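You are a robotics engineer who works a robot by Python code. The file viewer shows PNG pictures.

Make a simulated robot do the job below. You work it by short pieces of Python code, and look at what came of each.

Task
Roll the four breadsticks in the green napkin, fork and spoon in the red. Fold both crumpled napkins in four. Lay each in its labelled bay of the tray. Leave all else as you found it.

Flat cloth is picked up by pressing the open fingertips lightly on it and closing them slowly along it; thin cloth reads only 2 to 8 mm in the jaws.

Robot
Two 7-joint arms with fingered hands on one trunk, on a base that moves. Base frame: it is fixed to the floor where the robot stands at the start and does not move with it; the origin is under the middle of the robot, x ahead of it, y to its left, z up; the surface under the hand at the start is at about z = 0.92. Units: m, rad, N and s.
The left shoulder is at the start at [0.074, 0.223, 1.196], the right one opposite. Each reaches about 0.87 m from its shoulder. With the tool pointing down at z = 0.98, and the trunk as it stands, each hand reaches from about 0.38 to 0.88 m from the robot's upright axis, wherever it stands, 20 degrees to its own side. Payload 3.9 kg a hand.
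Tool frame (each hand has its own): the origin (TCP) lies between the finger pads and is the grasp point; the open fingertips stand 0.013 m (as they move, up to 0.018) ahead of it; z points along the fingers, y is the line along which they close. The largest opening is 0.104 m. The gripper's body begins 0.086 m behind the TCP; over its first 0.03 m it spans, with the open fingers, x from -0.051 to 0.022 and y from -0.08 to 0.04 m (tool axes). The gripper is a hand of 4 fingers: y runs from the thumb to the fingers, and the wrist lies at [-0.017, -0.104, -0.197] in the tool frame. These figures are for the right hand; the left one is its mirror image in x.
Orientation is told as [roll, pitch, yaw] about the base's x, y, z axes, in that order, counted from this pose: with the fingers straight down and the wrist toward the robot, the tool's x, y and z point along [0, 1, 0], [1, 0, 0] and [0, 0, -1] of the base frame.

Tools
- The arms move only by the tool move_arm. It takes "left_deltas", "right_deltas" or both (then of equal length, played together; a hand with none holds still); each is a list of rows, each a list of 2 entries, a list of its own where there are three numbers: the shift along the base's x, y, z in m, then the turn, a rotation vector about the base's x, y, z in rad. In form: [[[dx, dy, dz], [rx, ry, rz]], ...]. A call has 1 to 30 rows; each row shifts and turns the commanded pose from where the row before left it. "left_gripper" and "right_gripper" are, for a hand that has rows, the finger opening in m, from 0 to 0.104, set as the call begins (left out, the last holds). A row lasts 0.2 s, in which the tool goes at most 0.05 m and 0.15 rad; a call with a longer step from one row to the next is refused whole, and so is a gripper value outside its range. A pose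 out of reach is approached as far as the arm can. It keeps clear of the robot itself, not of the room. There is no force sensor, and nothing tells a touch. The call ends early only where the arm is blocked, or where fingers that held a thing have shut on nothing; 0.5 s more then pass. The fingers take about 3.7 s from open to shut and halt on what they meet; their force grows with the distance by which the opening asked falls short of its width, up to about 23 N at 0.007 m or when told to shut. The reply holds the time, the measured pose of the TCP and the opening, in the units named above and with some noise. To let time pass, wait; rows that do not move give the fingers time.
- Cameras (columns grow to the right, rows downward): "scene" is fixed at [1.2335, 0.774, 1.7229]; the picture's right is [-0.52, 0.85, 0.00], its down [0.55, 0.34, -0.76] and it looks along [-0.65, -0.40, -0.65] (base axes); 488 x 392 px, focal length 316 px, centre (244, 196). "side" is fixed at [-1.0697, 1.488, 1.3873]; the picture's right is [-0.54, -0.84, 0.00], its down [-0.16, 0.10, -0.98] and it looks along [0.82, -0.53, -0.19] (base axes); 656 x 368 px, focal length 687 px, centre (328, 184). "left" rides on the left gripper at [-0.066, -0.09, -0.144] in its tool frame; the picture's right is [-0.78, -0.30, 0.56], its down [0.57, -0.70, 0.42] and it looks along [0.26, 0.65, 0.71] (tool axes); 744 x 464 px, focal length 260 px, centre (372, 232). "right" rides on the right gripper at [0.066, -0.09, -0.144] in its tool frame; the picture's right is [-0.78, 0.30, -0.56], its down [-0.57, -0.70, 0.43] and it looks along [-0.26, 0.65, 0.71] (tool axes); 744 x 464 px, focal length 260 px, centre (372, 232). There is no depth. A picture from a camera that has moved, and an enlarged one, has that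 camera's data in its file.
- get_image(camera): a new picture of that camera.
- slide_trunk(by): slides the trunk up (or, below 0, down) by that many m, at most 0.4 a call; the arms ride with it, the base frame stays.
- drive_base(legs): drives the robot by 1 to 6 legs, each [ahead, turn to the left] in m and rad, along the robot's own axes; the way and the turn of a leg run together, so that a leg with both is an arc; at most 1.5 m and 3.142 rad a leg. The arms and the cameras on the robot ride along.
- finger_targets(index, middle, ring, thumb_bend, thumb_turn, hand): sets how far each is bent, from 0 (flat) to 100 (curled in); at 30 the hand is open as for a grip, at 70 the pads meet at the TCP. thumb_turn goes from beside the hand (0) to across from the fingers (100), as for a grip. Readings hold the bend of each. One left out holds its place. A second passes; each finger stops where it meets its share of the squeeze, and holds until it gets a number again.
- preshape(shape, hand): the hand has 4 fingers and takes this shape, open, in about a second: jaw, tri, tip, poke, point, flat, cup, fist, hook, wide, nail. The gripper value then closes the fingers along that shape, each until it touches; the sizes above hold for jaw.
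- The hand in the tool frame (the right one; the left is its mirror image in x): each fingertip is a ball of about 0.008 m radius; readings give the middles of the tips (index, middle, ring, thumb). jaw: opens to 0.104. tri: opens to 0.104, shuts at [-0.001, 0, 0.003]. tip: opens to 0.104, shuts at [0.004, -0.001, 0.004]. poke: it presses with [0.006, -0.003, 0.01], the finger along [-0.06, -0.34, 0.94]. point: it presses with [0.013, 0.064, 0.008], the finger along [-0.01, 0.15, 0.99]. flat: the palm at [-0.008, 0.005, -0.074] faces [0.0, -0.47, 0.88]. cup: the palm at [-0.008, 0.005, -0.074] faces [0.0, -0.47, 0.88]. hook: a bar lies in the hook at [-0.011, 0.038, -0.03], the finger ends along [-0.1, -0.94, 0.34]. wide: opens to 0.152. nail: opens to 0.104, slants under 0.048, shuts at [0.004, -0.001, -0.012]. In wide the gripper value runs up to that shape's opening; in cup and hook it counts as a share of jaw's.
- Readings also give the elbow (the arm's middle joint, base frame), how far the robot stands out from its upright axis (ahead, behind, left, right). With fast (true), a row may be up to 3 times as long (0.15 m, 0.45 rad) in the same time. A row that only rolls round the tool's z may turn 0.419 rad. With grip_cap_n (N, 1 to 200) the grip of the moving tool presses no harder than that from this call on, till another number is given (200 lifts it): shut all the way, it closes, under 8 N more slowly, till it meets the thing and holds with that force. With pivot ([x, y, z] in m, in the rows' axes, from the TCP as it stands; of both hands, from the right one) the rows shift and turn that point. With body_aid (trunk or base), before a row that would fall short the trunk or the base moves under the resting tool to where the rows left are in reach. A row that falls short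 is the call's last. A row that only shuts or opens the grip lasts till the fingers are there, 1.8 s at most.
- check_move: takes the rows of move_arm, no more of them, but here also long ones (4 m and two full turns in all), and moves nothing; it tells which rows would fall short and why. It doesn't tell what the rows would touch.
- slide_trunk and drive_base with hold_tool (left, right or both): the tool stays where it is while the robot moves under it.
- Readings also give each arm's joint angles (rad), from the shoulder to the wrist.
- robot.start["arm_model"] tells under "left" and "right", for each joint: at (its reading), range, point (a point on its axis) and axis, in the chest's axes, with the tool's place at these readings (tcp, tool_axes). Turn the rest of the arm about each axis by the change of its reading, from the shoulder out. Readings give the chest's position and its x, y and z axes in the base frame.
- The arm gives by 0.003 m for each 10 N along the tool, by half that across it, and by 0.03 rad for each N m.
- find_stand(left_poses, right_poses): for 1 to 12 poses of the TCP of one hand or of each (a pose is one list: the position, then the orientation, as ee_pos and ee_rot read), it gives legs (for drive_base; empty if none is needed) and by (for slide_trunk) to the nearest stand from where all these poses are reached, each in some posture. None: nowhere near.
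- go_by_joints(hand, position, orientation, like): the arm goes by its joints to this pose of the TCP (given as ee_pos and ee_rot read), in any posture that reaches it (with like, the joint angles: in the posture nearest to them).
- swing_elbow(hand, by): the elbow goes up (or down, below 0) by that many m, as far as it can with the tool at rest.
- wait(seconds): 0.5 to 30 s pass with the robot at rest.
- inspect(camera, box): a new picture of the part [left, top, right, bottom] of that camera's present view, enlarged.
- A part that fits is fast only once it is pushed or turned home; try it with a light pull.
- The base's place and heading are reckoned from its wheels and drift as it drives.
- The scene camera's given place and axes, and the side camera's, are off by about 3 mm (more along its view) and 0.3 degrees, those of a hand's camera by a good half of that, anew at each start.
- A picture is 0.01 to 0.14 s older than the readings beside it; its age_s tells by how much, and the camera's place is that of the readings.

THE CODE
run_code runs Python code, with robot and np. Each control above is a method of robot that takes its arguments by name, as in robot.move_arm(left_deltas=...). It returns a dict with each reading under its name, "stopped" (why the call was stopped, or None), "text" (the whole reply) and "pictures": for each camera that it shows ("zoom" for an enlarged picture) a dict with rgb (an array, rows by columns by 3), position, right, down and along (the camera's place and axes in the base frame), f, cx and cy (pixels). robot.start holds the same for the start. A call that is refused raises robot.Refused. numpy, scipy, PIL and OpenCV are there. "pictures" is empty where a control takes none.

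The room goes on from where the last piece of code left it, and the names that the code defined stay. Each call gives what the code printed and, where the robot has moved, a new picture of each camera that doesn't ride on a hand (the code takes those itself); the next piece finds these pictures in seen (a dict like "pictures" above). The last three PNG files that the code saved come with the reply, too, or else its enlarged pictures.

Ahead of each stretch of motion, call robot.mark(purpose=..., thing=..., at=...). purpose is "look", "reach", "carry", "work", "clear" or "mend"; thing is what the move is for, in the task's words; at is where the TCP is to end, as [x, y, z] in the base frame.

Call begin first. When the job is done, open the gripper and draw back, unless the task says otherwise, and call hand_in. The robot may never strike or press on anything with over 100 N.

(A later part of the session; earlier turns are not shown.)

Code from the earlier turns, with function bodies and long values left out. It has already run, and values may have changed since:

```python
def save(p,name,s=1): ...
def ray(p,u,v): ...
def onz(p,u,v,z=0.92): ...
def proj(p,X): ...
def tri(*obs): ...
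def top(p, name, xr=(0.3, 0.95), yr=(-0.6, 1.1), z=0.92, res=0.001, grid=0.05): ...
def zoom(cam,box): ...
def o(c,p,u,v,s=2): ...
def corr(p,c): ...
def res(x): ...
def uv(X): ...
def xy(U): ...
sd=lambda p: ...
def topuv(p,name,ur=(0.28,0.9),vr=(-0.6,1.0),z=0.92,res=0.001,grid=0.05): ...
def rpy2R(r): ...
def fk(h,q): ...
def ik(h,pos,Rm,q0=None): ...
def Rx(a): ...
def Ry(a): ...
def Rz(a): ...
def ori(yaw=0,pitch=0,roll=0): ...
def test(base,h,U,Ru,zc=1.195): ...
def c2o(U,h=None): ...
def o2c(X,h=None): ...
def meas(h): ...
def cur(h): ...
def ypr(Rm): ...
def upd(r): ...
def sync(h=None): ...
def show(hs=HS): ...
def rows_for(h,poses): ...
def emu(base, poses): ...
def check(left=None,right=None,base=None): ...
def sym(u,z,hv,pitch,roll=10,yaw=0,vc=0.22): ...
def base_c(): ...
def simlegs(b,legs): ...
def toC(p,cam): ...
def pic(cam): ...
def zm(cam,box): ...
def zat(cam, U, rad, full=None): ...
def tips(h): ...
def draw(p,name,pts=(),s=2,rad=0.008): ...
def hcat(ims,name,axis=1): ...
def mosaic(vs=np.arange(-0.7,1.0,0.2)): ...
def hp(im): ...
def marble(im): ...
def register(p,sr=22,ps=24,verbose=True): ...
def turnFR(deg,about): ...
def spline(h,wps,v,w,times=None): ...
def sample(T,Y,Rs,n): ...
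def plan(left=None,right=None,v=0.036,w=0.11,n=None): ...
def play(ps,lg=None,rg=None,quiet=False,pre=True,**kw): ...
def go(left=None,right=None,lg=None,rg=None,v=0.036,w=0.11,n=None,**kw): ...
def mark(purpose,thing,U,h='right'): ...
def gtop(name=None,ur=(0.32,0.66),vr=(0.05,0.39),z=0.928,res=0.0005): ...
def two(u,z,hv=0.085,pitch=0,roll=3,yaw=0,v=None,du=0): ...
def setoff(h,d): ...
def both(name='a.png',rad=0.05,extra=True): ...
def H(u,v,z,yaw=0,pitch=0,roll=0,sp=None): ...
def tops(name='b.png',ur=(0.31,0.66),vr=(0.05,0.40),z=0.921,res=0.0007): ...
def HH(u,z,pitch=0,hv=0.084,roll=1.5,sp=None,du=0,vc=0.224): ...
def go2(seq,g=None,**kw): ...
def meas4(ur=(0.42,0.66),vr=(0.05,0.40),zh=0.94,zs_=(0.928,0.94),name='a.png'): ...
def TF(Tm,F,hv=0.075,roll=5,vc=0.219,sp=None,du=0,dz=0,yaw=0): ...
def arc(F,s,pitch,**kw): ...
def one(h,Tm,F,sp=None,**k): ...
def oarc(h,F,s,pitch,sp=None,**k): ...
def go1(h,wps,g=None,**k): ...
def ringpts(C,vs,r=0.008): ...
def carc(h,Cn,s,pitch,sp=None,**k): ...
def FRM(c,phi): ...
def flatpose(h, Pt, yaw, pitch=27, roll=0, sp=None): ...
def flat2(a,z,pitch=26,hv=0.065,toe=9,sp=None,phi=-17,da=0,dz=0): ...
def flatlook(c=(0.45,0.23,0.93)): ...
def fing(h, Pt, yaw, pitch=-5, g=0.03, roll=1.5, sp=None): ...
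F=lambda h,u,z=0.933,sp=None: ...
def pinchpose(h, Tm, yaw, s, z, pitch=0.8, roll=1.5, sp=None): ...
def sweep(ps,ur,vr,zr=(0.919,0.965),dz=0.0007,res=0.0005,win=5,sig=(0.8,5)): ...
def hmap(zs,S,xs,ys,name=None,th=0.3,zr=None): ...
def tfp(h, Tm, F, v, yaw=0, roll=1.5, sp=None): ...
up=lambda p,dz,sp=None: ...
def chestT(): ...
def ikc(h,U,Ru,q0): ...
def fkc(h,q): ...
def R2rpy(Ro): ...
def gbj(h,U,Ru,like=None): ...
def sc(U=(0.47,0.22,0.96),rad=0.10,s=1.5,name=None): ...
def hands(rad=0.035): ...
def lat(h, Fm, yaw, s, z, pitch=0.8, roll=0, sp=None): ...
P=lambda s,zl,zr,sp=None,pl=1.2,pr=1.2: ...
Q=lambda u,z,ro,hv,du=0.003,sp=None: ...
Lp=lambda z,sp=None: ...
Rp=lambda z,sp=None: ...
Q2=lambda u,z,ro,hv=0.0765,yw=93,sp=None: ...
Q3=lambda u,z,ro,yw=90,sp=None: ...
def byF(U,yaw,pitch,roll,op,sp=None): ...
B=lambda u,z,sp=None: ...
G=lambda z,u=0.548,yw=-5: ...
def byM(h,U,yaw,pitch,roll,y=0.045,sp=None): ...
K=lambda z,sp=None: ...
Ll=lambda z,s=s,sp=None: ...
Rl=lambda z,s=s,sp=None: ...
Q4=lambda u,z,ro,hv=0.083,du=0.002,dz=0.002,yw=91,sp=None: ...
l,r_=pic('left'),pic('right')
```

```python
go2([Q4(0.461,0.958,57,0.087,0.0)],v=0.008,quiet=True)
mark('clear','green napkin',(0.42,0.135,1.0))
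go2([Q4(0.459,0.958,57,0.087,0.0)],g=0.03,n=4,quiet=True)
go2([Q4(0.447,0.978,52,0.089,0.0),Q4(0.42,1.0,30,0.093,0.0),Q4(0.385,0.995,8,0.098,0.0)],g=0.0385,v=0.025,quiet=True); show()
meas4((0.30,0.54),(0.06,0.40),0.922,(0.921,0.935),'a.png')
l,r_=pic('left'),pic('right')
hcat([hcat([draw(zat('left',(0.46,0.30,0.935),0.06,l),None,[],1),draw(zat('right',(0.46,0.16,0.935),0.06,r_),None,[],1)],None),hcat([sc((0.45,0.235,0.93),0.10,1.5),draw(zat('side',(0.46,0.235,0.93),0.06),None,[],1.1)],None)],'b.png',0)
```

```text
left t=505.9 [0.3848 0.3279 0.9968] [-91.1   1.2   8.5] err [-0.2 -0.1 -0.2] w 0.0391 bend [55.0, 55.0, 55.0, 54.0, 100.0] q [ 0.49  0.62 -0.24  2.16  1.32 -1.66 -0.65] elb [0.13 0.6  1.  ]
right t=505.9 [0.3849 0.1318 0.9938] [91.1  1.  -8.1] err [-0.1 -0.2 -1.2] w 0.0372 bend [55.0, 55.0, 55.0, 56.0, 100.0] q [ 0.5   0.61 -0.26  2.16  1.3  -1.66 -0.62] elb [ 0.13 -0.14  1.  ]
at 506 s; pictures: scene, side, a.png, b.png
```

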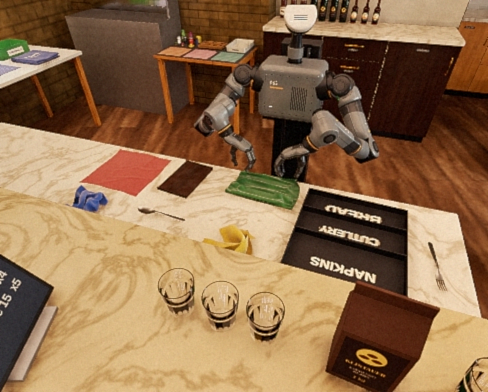

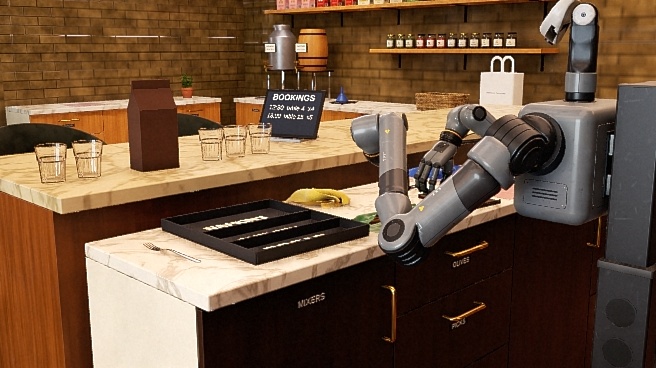

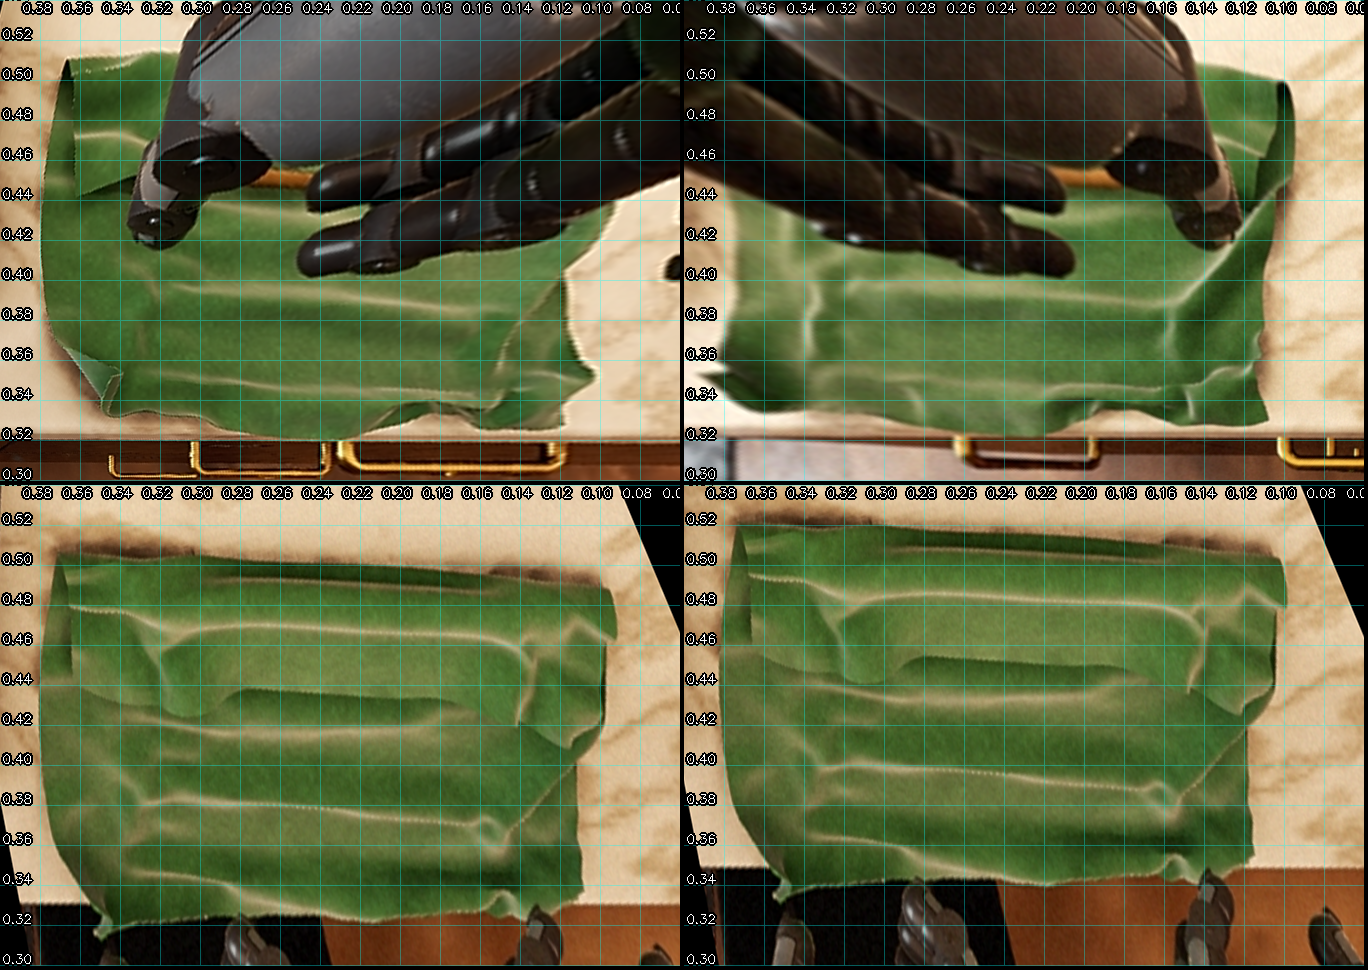

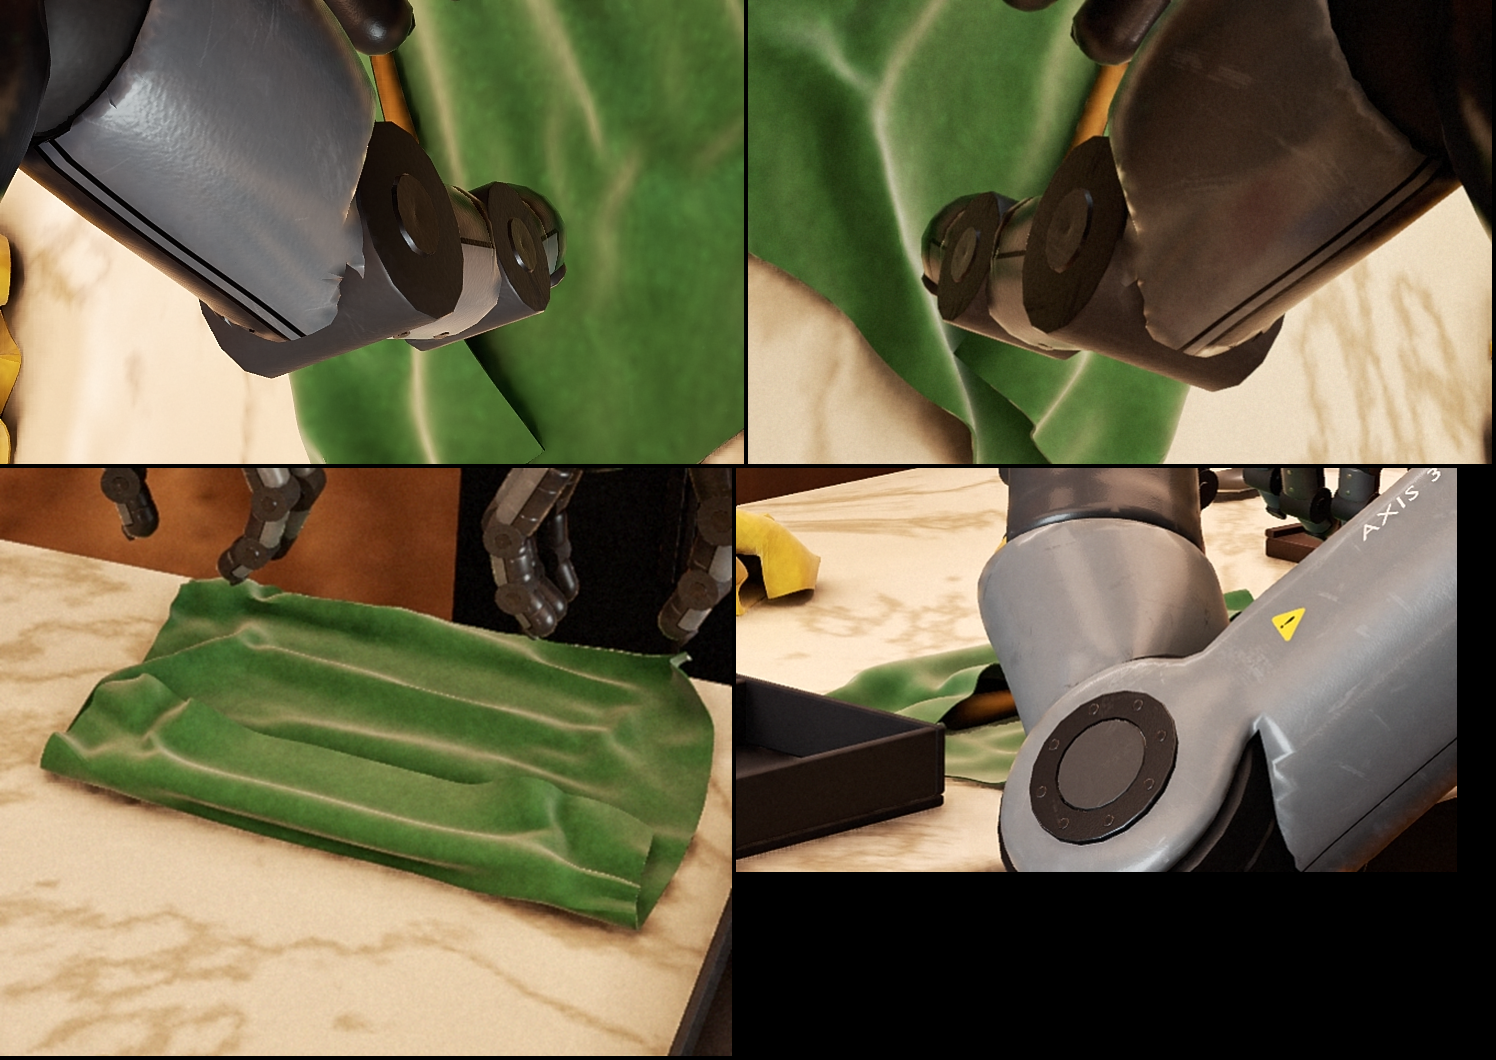

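```python
mark('reach','green napkin',(0.343,0.15,0.931))
s=0.055
FL=(0.342,0.289); FR_=(0.343,0.178)
Ll=lambda z,s=s,sp=None:lat('left',FL,-96,s,z,0.8,1.5,sp)
Rl=lambda z,s=s,sp=None:lat('right',FR_,91,s,z,0.8,1.5,sp)
go2([(Ll(0.962),Rl(0.962))],quiet=True)
im=hands(0.045)
go2([(Ll(0.9305),Rl(0.931))],v=0.01,quiet=True); show()
print(tips('left').round(4)); print(tips('right').round(4))
hcat([im,hands(0.045)],'a.png',0)
```

```text
left t=508.4 [0.3443 0.3161 0.9315] [-95.8   0.9  -1.2] err [-0.5 -0.2  1. ] w 0.0395 bend [55.0, 55.0, 55.0, 54.0, 100.0] q [ 0.4   0.61 -0.34  2.12  1.36 -1.67 -0.69] elb [0.11 0.6  0.99]
right t=508.4 [0.3433 0.1503 0.9314] [90.9  1.   1.5] err [-0.2 -0.2  0.4] w 0.0374 bend [55.0, 55.0, 55.0, 55.0, 100.0] q [ 0.39  0.57 -0.36  2.15  1.28 -1.64 -0.58] elb [ 0.11 -0.13  0.98]
[[0.3328 0.2889 0.928 ]
 [0.3522 0.2879 0.9262]
 [0.3735 0.2856 0.931 ]
 [0.347  0.3434 0.9283]]
[[0.3334 0.1766 0.9279]
 [0.353  0.1781 0.9273]
 [0.3748 0.1785 0.9308]
 [0.3439 0.1227 0.929 ]]
at 508 s; pictures: scene, side, a.png
```

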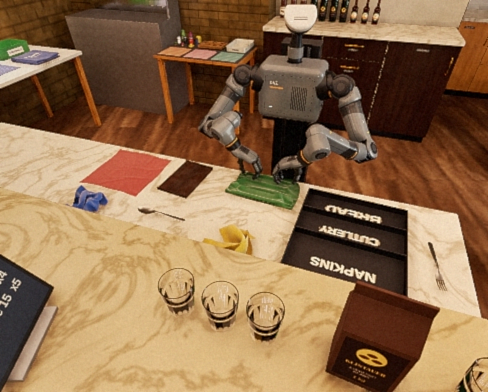

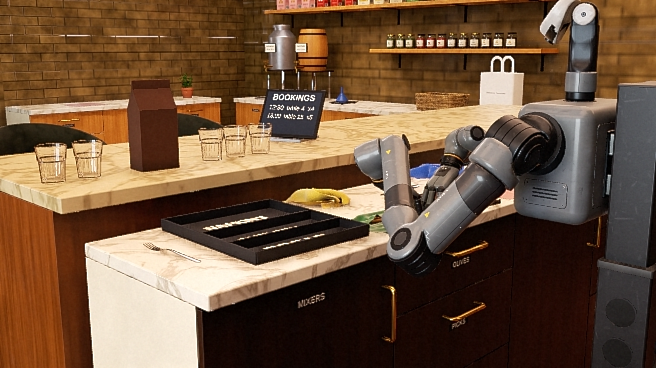

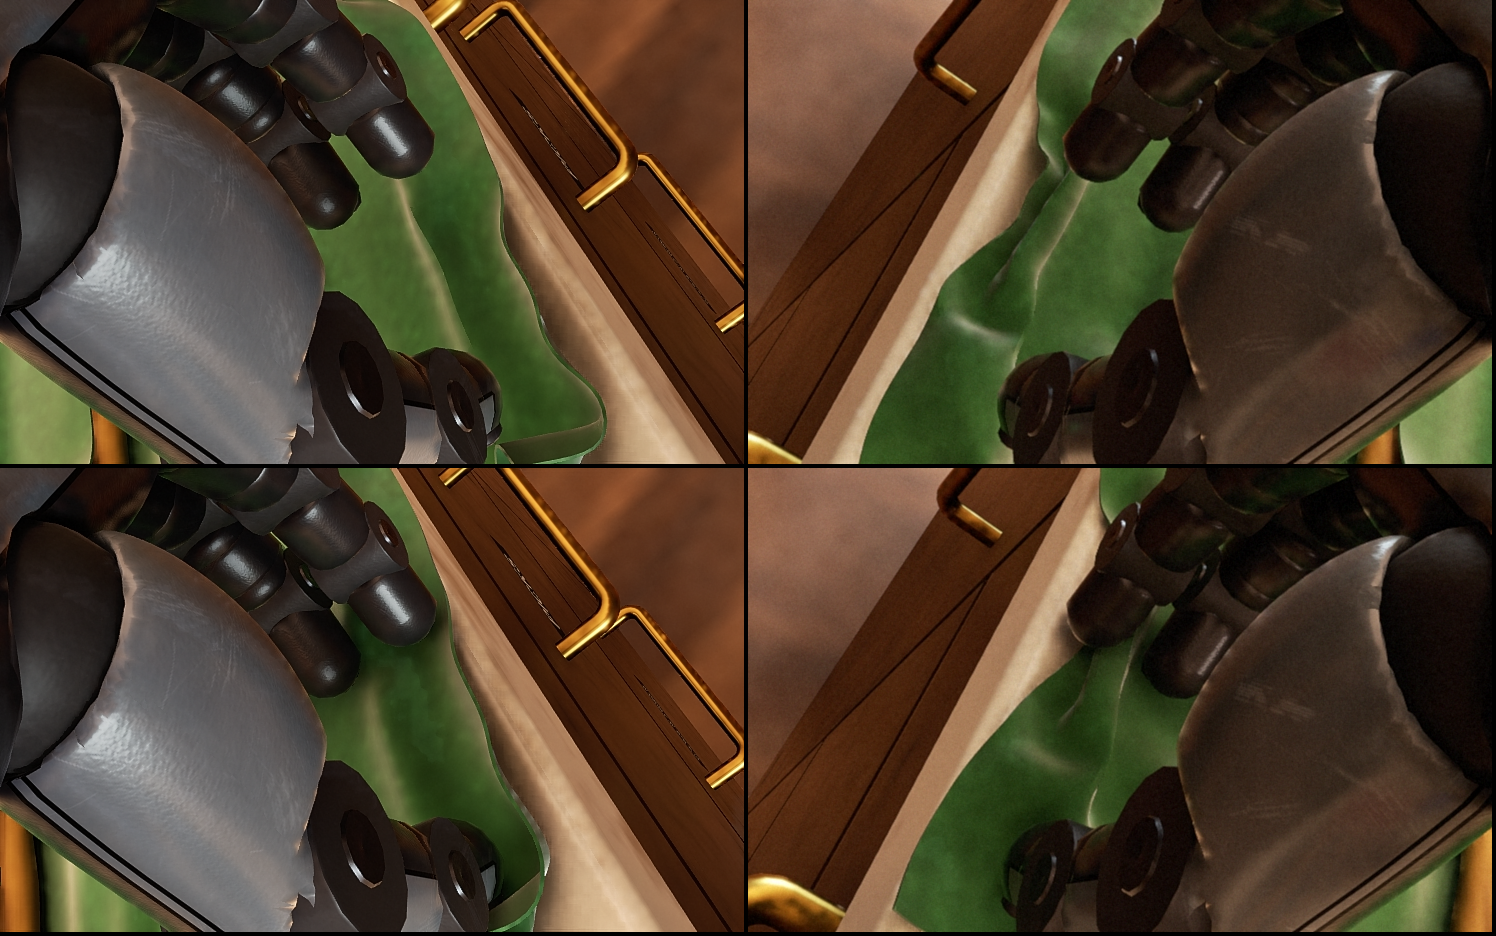

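```python
Ll=lambda z,s=s,sp=None:lat('left',FL,-96,s,z,1.3,0,sp)
Rl=lambda z,s=s,sp=None:lat('right',FR_,91,s,z,1.3,0,sp)
go2([(Ll(0.9285),Rl(0.9287))],quiet=True); show()
go2([(Ll(0.9285,0.024),Rl(0.9287,0.024))],g=0.0,n=7,grip_cap_n=20,quiet=True); show()
print(tips('left').round(4)); print(tips('right').round(4))
hcat([hands(0.045),hcat([sc((0.42,0.235,0.94),0.10,1.5),draw(zat('side',(0.40,0.235,0.93),0.06),None,[],1.1)],None)],'a.png',0)
```

```text
left t=509.0 [0.3436 0.316  0.932 ] [-95.8   1.1   0.3] err [-1.3 -0.4  3.5] w 0.0378 bend [55.0, 55.0, 55.0, 56.0, 100.0] q [ 0.39  0.61 -0.34  2.13  1.35 -1.66 -0.7 ] elb [0.1  0.6  0.99]
right t=509.0 [0.3422 0.1506 0.9321] [90.9  1.1 -0.2] err [-1.3  0.1  3.4] w 0.0369 bend [55.0, 55.0, 55.0, 56.0, 100.0] q [ 0.38  0.58 -0.36  2.17  1.26 -1.63 -0.59] elb [ 0.1  -0.13  0.98]
left t=510.9 [0.3423 0.3019 0.9321] [-95.8   1.    0.4] err [-1.   1.   3.6] w 0.0 bend [71.0, 71.0, 72.0, 70.0, 100.0] q [ 0.41  0.59 -0.37  2.14  1.32 -1.64 -0.67] elb [0.11 0.6  0.98]
right t=510.9 [0.3419 0.1651 0.9325] [90.8  1.1 -0.1] err [-1.3 -0.9  3.8] w 0.0 bend [70.0, 71.0, 71.0, 70.0, 100.0] q [ 0.4   0.56 -0.39  2.17  1.24 -1.62 -0.56] elb [ 0.11 -0.12  0.98]
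[[0.3345 0.3007 0.9274]
 [0.3533 0.2998 0.9274]
 [0.3714 0.2985 0.9308]
 [0.3446 0.3146 0.9277]]
[[0.3347 0.1671 0.9289]
 [0.3528 0.1665 0.929 ]
 [0.3705 0.1663 0.9316]
 [0.3425 0.1528 0.9285]]
at 511 s; pictures: scene, side, a.png
```

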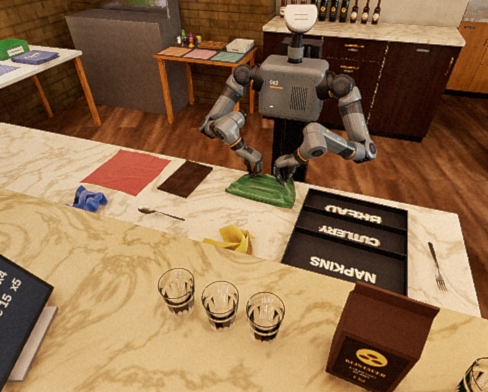

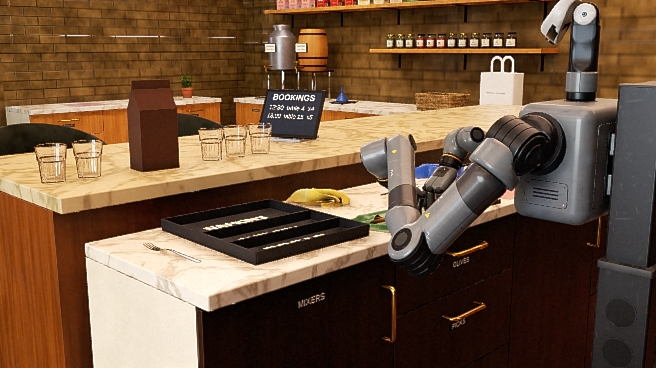

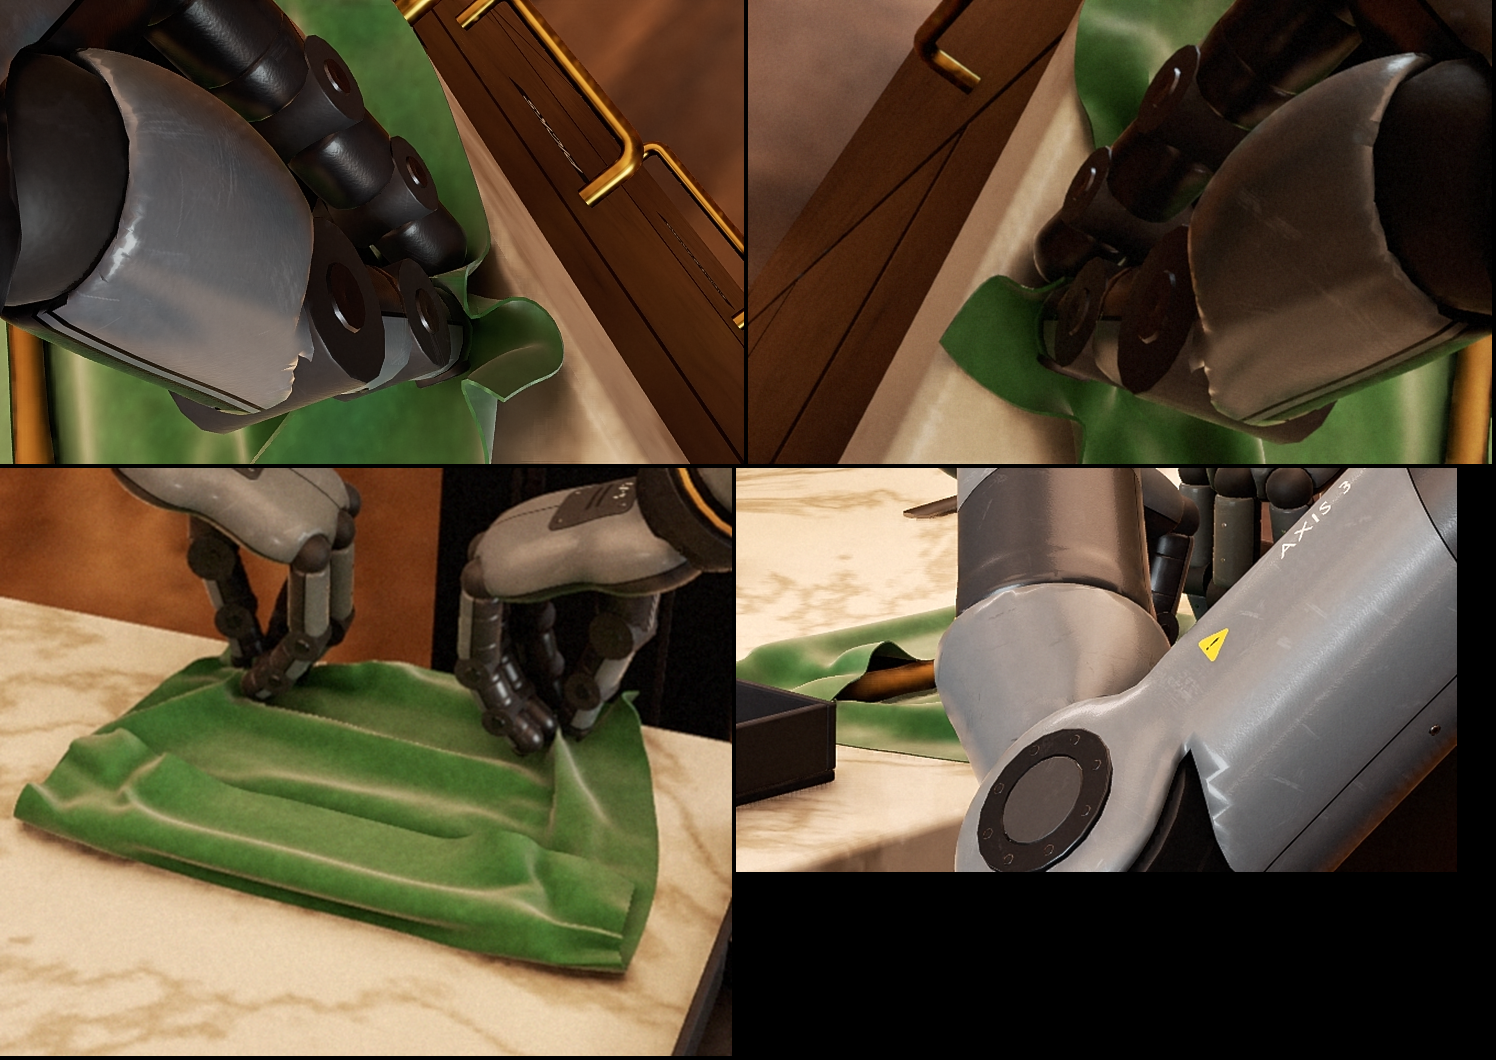

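```python
mark('work','green napkin',(0.505,0.164,0.975))
Q5=lambda u,z,ro,hv=0.069,yw=92,sp=None:(H(u,0.2335+hv,z,-yw,1,ro,sp),H(u-0.001,0.2335-hv,z,yw,1,-ro,sp))
go2([Q5(0.348,0.955,0),Q5(0.38,0.995,-4,0.07),Q5(0.43,1.02,-10,0.071),Q5(0.475,1.012,-14,0.072,90),Q5(0.503,0.985,-14,0.072,86)],v=0.022,quiet=True); show()
both('a.png',0.07)
```

```text
left t=513.8 [0.5029 0.3053 0.9845] [-86.    1.3 -13.8] err [-0.1 -0.2 -0.5] w 0.0 bend [70.0, 71.0, 72.0, 70.0, 100.0] q [ 1.    0.5  -0.45  1.26  1.54 -1.68 -0.7 ] elb [0.24 0.54 1.09]
right t=513.8 [0.5027 0.1608 0.9839] [86.   1.  14.2] err [ 0.7 -0.7 -1.1] w 0.0 bend [71.0, 71.0, 72.0, 70.0, 100.0] q [ 1.    0.48 -0.45  1.26  1.52 -1.68 -0.68] elb [ 0.24 -0.06  1.09]
at 515 s; pictures: scene, side, a.png, b.png
```

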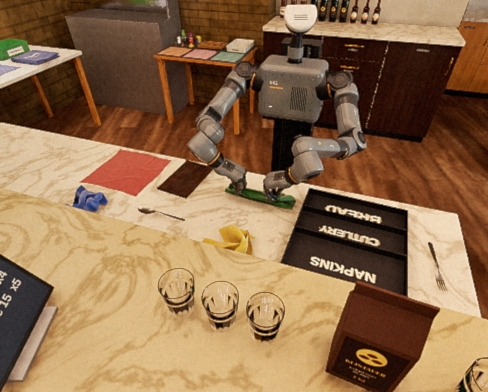

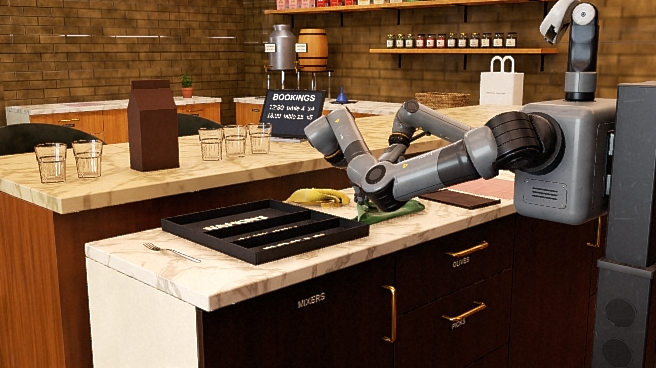

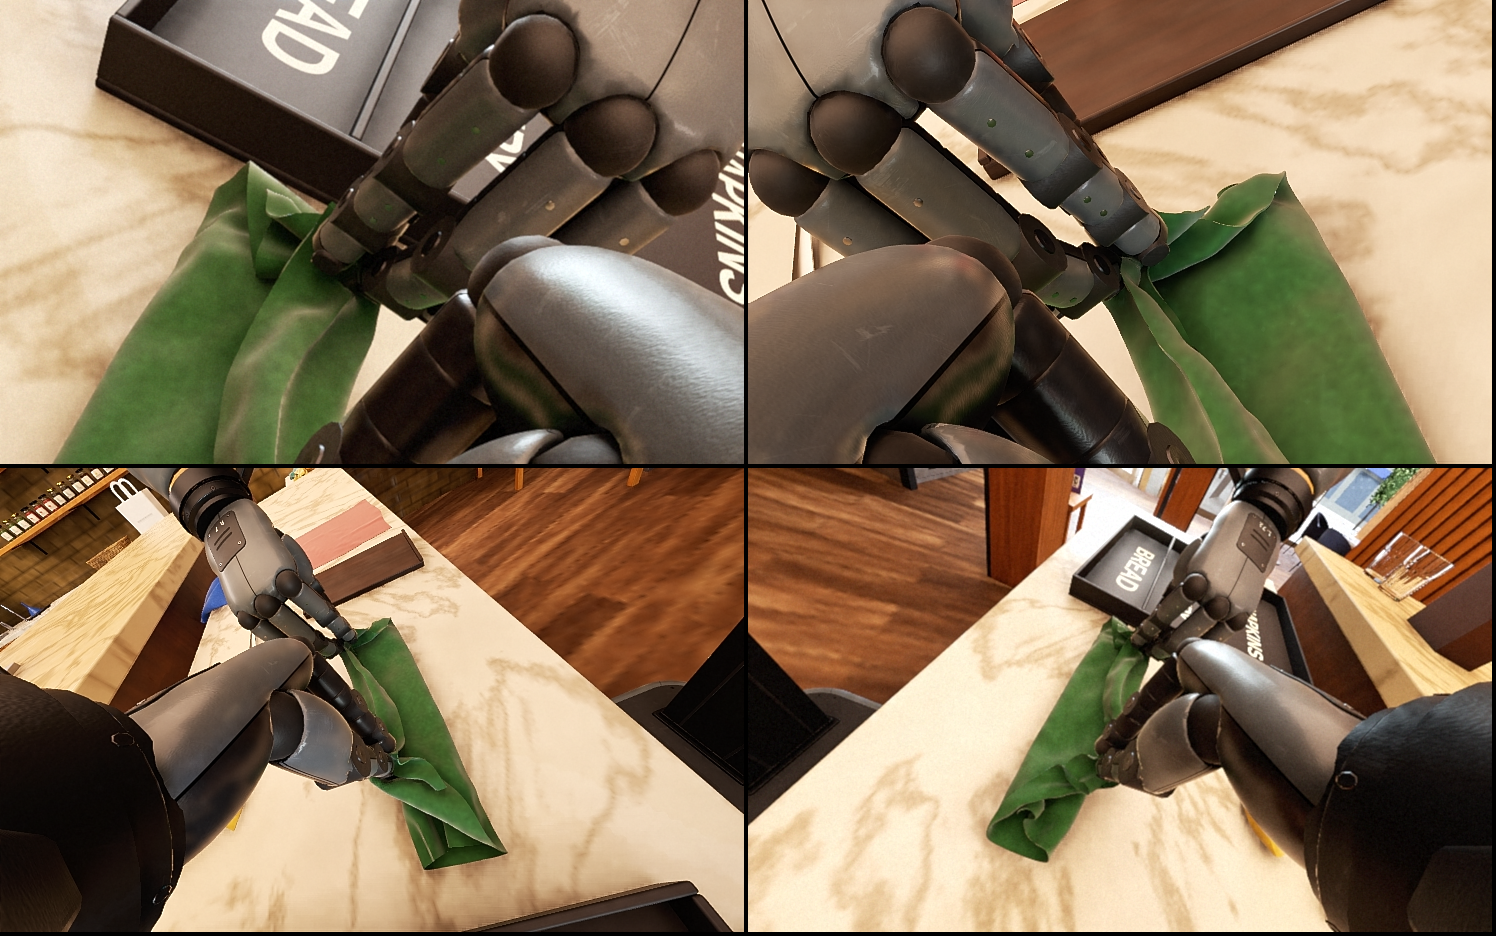

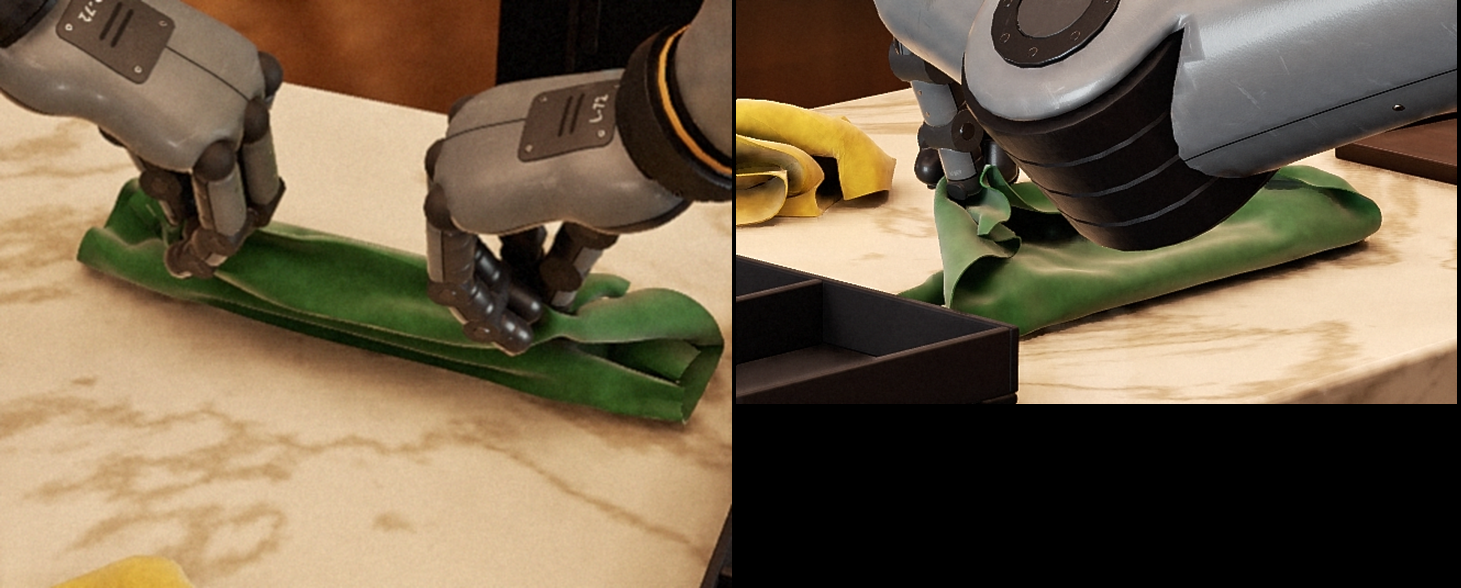

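```python
meas4((0.40,0.58),(0.06,0.40),0.932,(0.921,0.935),'b.png')
mark('work','green napkin',(0.538,0.162,0.948))
go2([Q5(0.522,0.965,-11,0.072,85),Q5(0.538,0.948,-8,0.072,84)],v=0.01,quiet=True); show()
meas4((0.40,0.58),(0.06,0.40),0.932,(0.921,0.935),'a.png')
l,r_=pic('left'),pic('right')
hcat([hcat([draw(zat('left',(0.495,0.34,0.935),0.05,l),None,[],1),draw(zat('right',(0.495,0.13,0.935),0.05,r_),None,[],1)],None),hcat([sc((0.50,0.235,0.935),0.1,1.5),draw(zat('side',(0.49,0.235,0.94),0.06),None,[],1.1)],None)],'c.png',0)
```

```text
left t=519.7 [0.5382 0.3053 0.9479] [-84.    1.1  -7.6] err [ 0.2 -0.2 -0.1] w 0.0 bend [70.0, 71.0, 72.0, 70.0, 100.0] q [ 1.    0.47 -0.49  1.15  1.44 -1.56 -0.83] elb [0.24 0.52 1.09]
right t=519.7 [0.5369 0.1615 0.9478] [84.1  1.   8.1] err [-0.1  0.  -0.2] w 0.0 bend [71.0, 71.0, 72.0, 70.0, 100.0] q [ 1.01  0.44 -0.48  1.16  1.43 -1.55 -0.79] elb [ 0.24 -0.05  1.09]
at 520 s; pictures: scene, side, b.png, a.png, c.png
```

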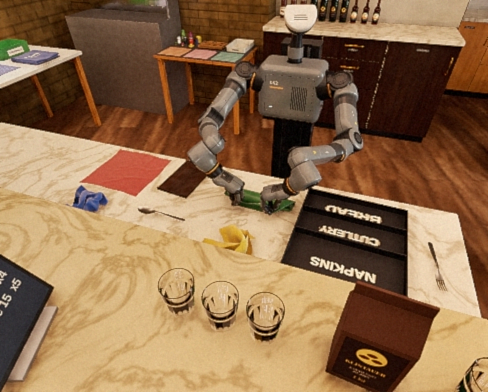

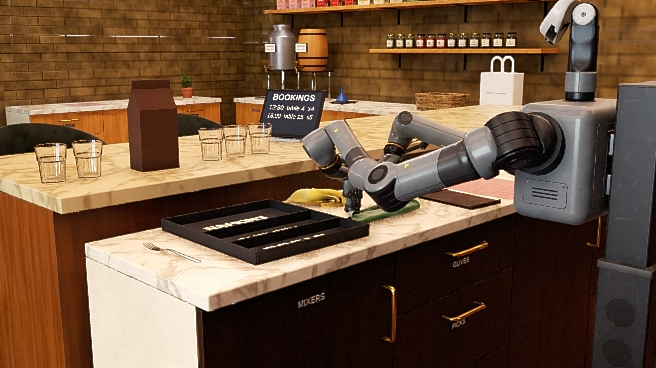

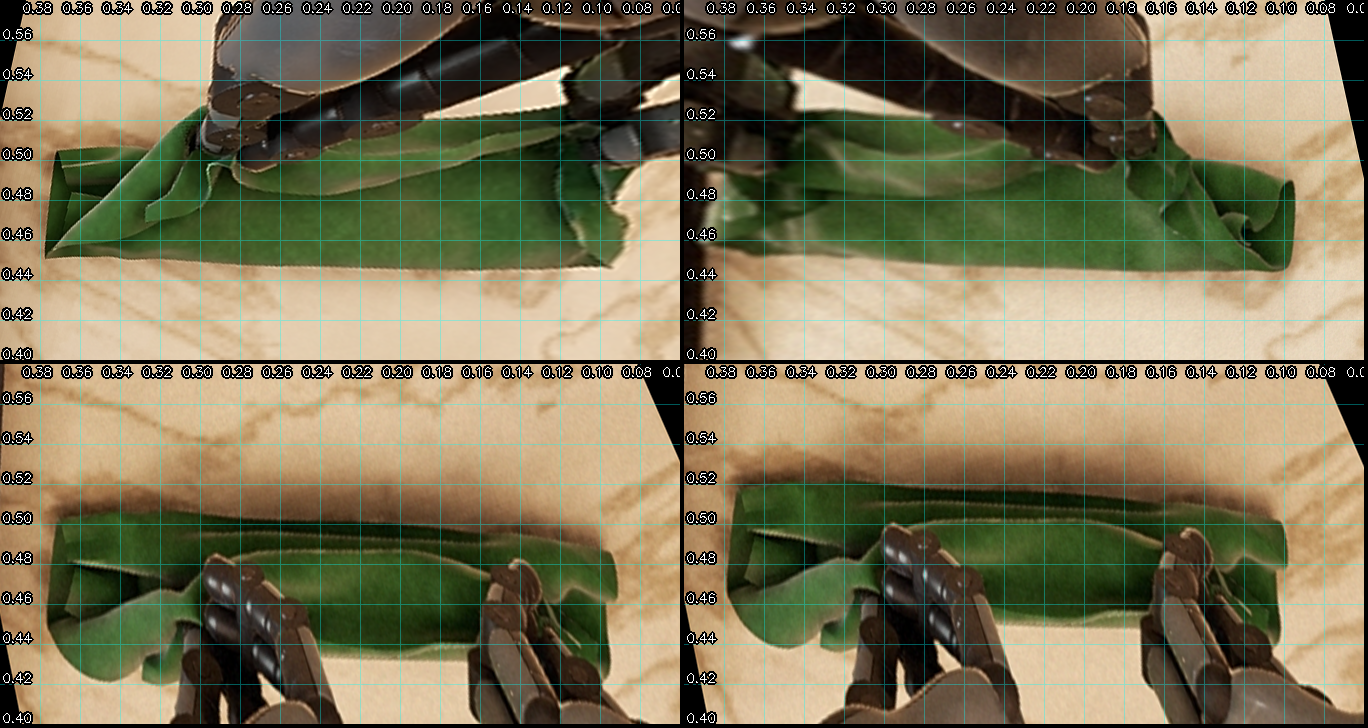

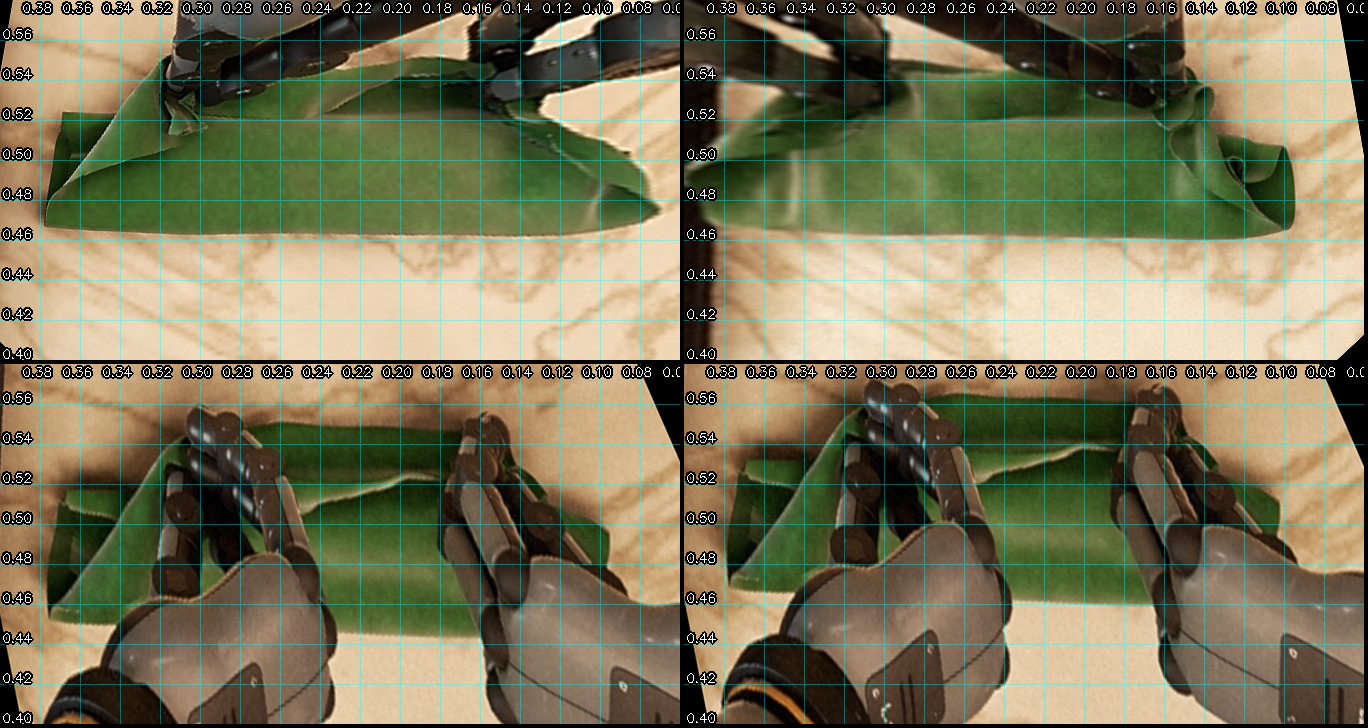

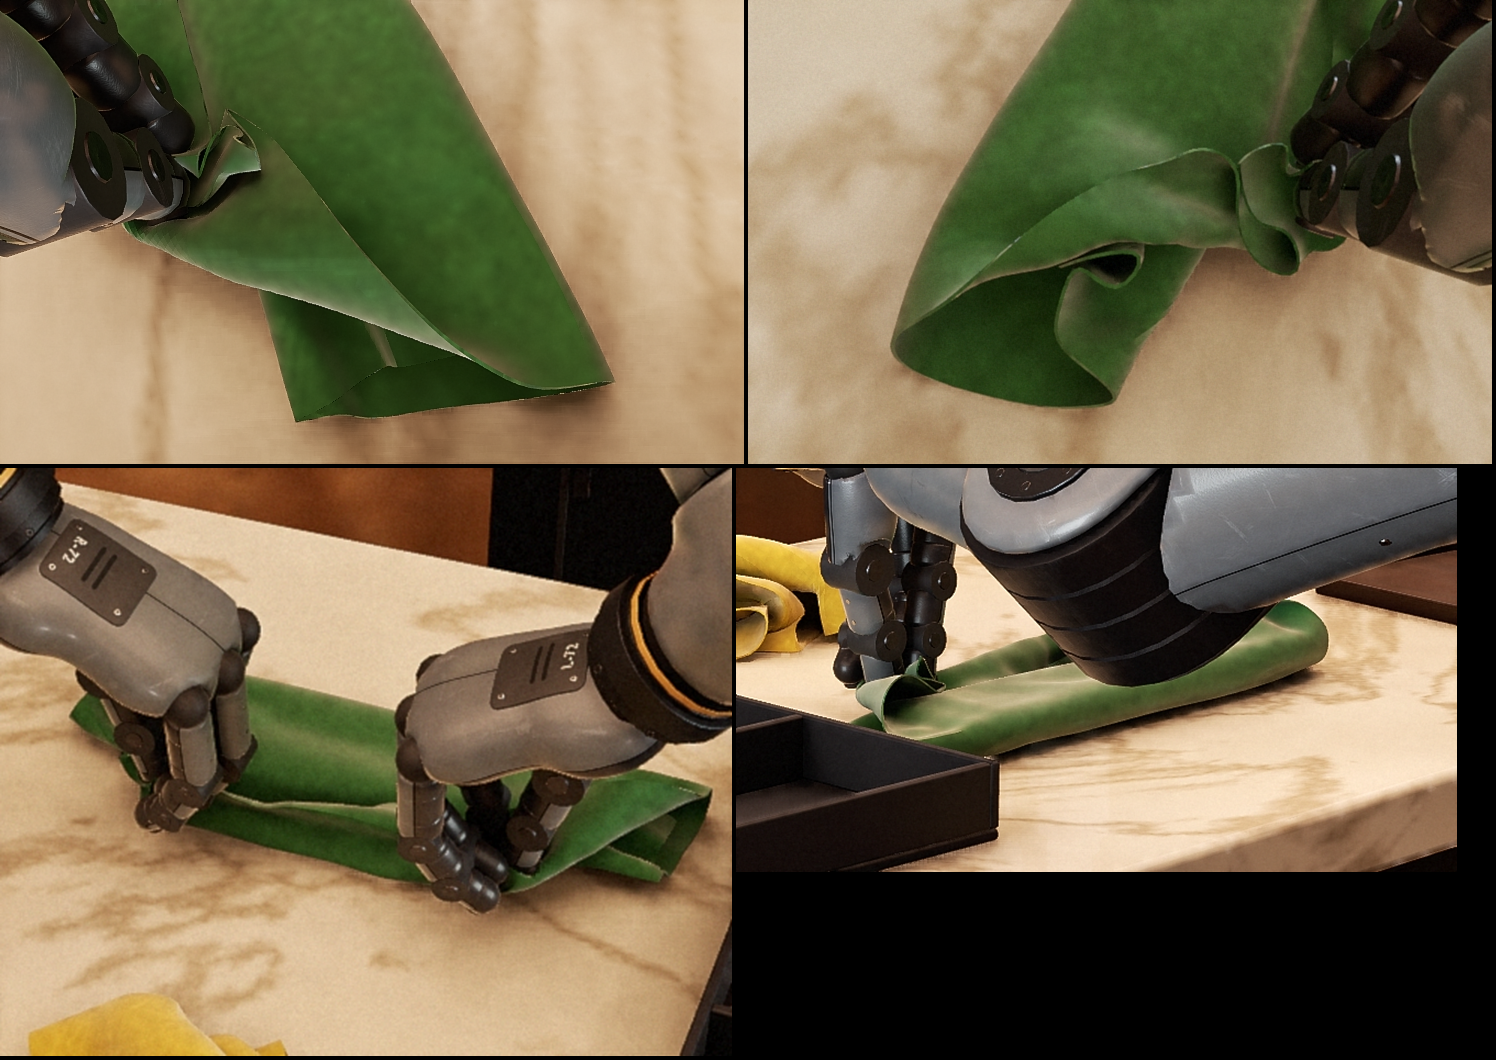

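```python
mark('clear','green napkin',(0.54,0.14,0.99))
go2([Q5(0.539,0.948,-8,0.079,84)],g=0.04,n=6,quiet=True)
go2([Q5(0.546,0.965,-6,0.084,84),Q5(0.54,0.99,0,0.09,70)],v=0.02,quiet=True); show()
meas4((0.42,0.60),(0.06,0.40),0.932,(0.921,0.935),'a.png')
l,r_=pic('left'),pic('right')
hcat([hcat([draw(zat('left',(0.505,0.32,0.935),0.06,l),None,[],1),draw(zat('right',(0.505,0.15,0.935),0.06,r_),None,[],1)],None),hcat([sc((0.51,0.235,0.935),0.1,1.5),draw(zat('side',(0.50,0.235,0.94),0.06),None,[],1.1)],None)],'c.png',0)
```

```text
left t=523.7 [0.5395 0.3228 0.99  ] [-69.8   1.2   0.2] err [-0.5 -0.7 -0. ] w 0.0399 bend [55.0, 55.0, 55.0, 55.0, 100.0] q [ 0.88  0.59 -0.44  1.51  1.28 -1.44 -0.51] elb [0.21 0.57 1.07]
right t=523.7 [0.5387 0.1427 0.9899] [69.8  1.1 -0.2] err [-0.3 -0.8 -0.1] w 0.041 bend [55.0, 54.0, 55.0, 53.0, 100.0] q [ 0.88  0.56 -0.45  1.52  1.25 -1.44 -0.48] elb [ 0.22 -0.1   1.07]
at 524 s; pictures: scene, side, a.png, c.png
```

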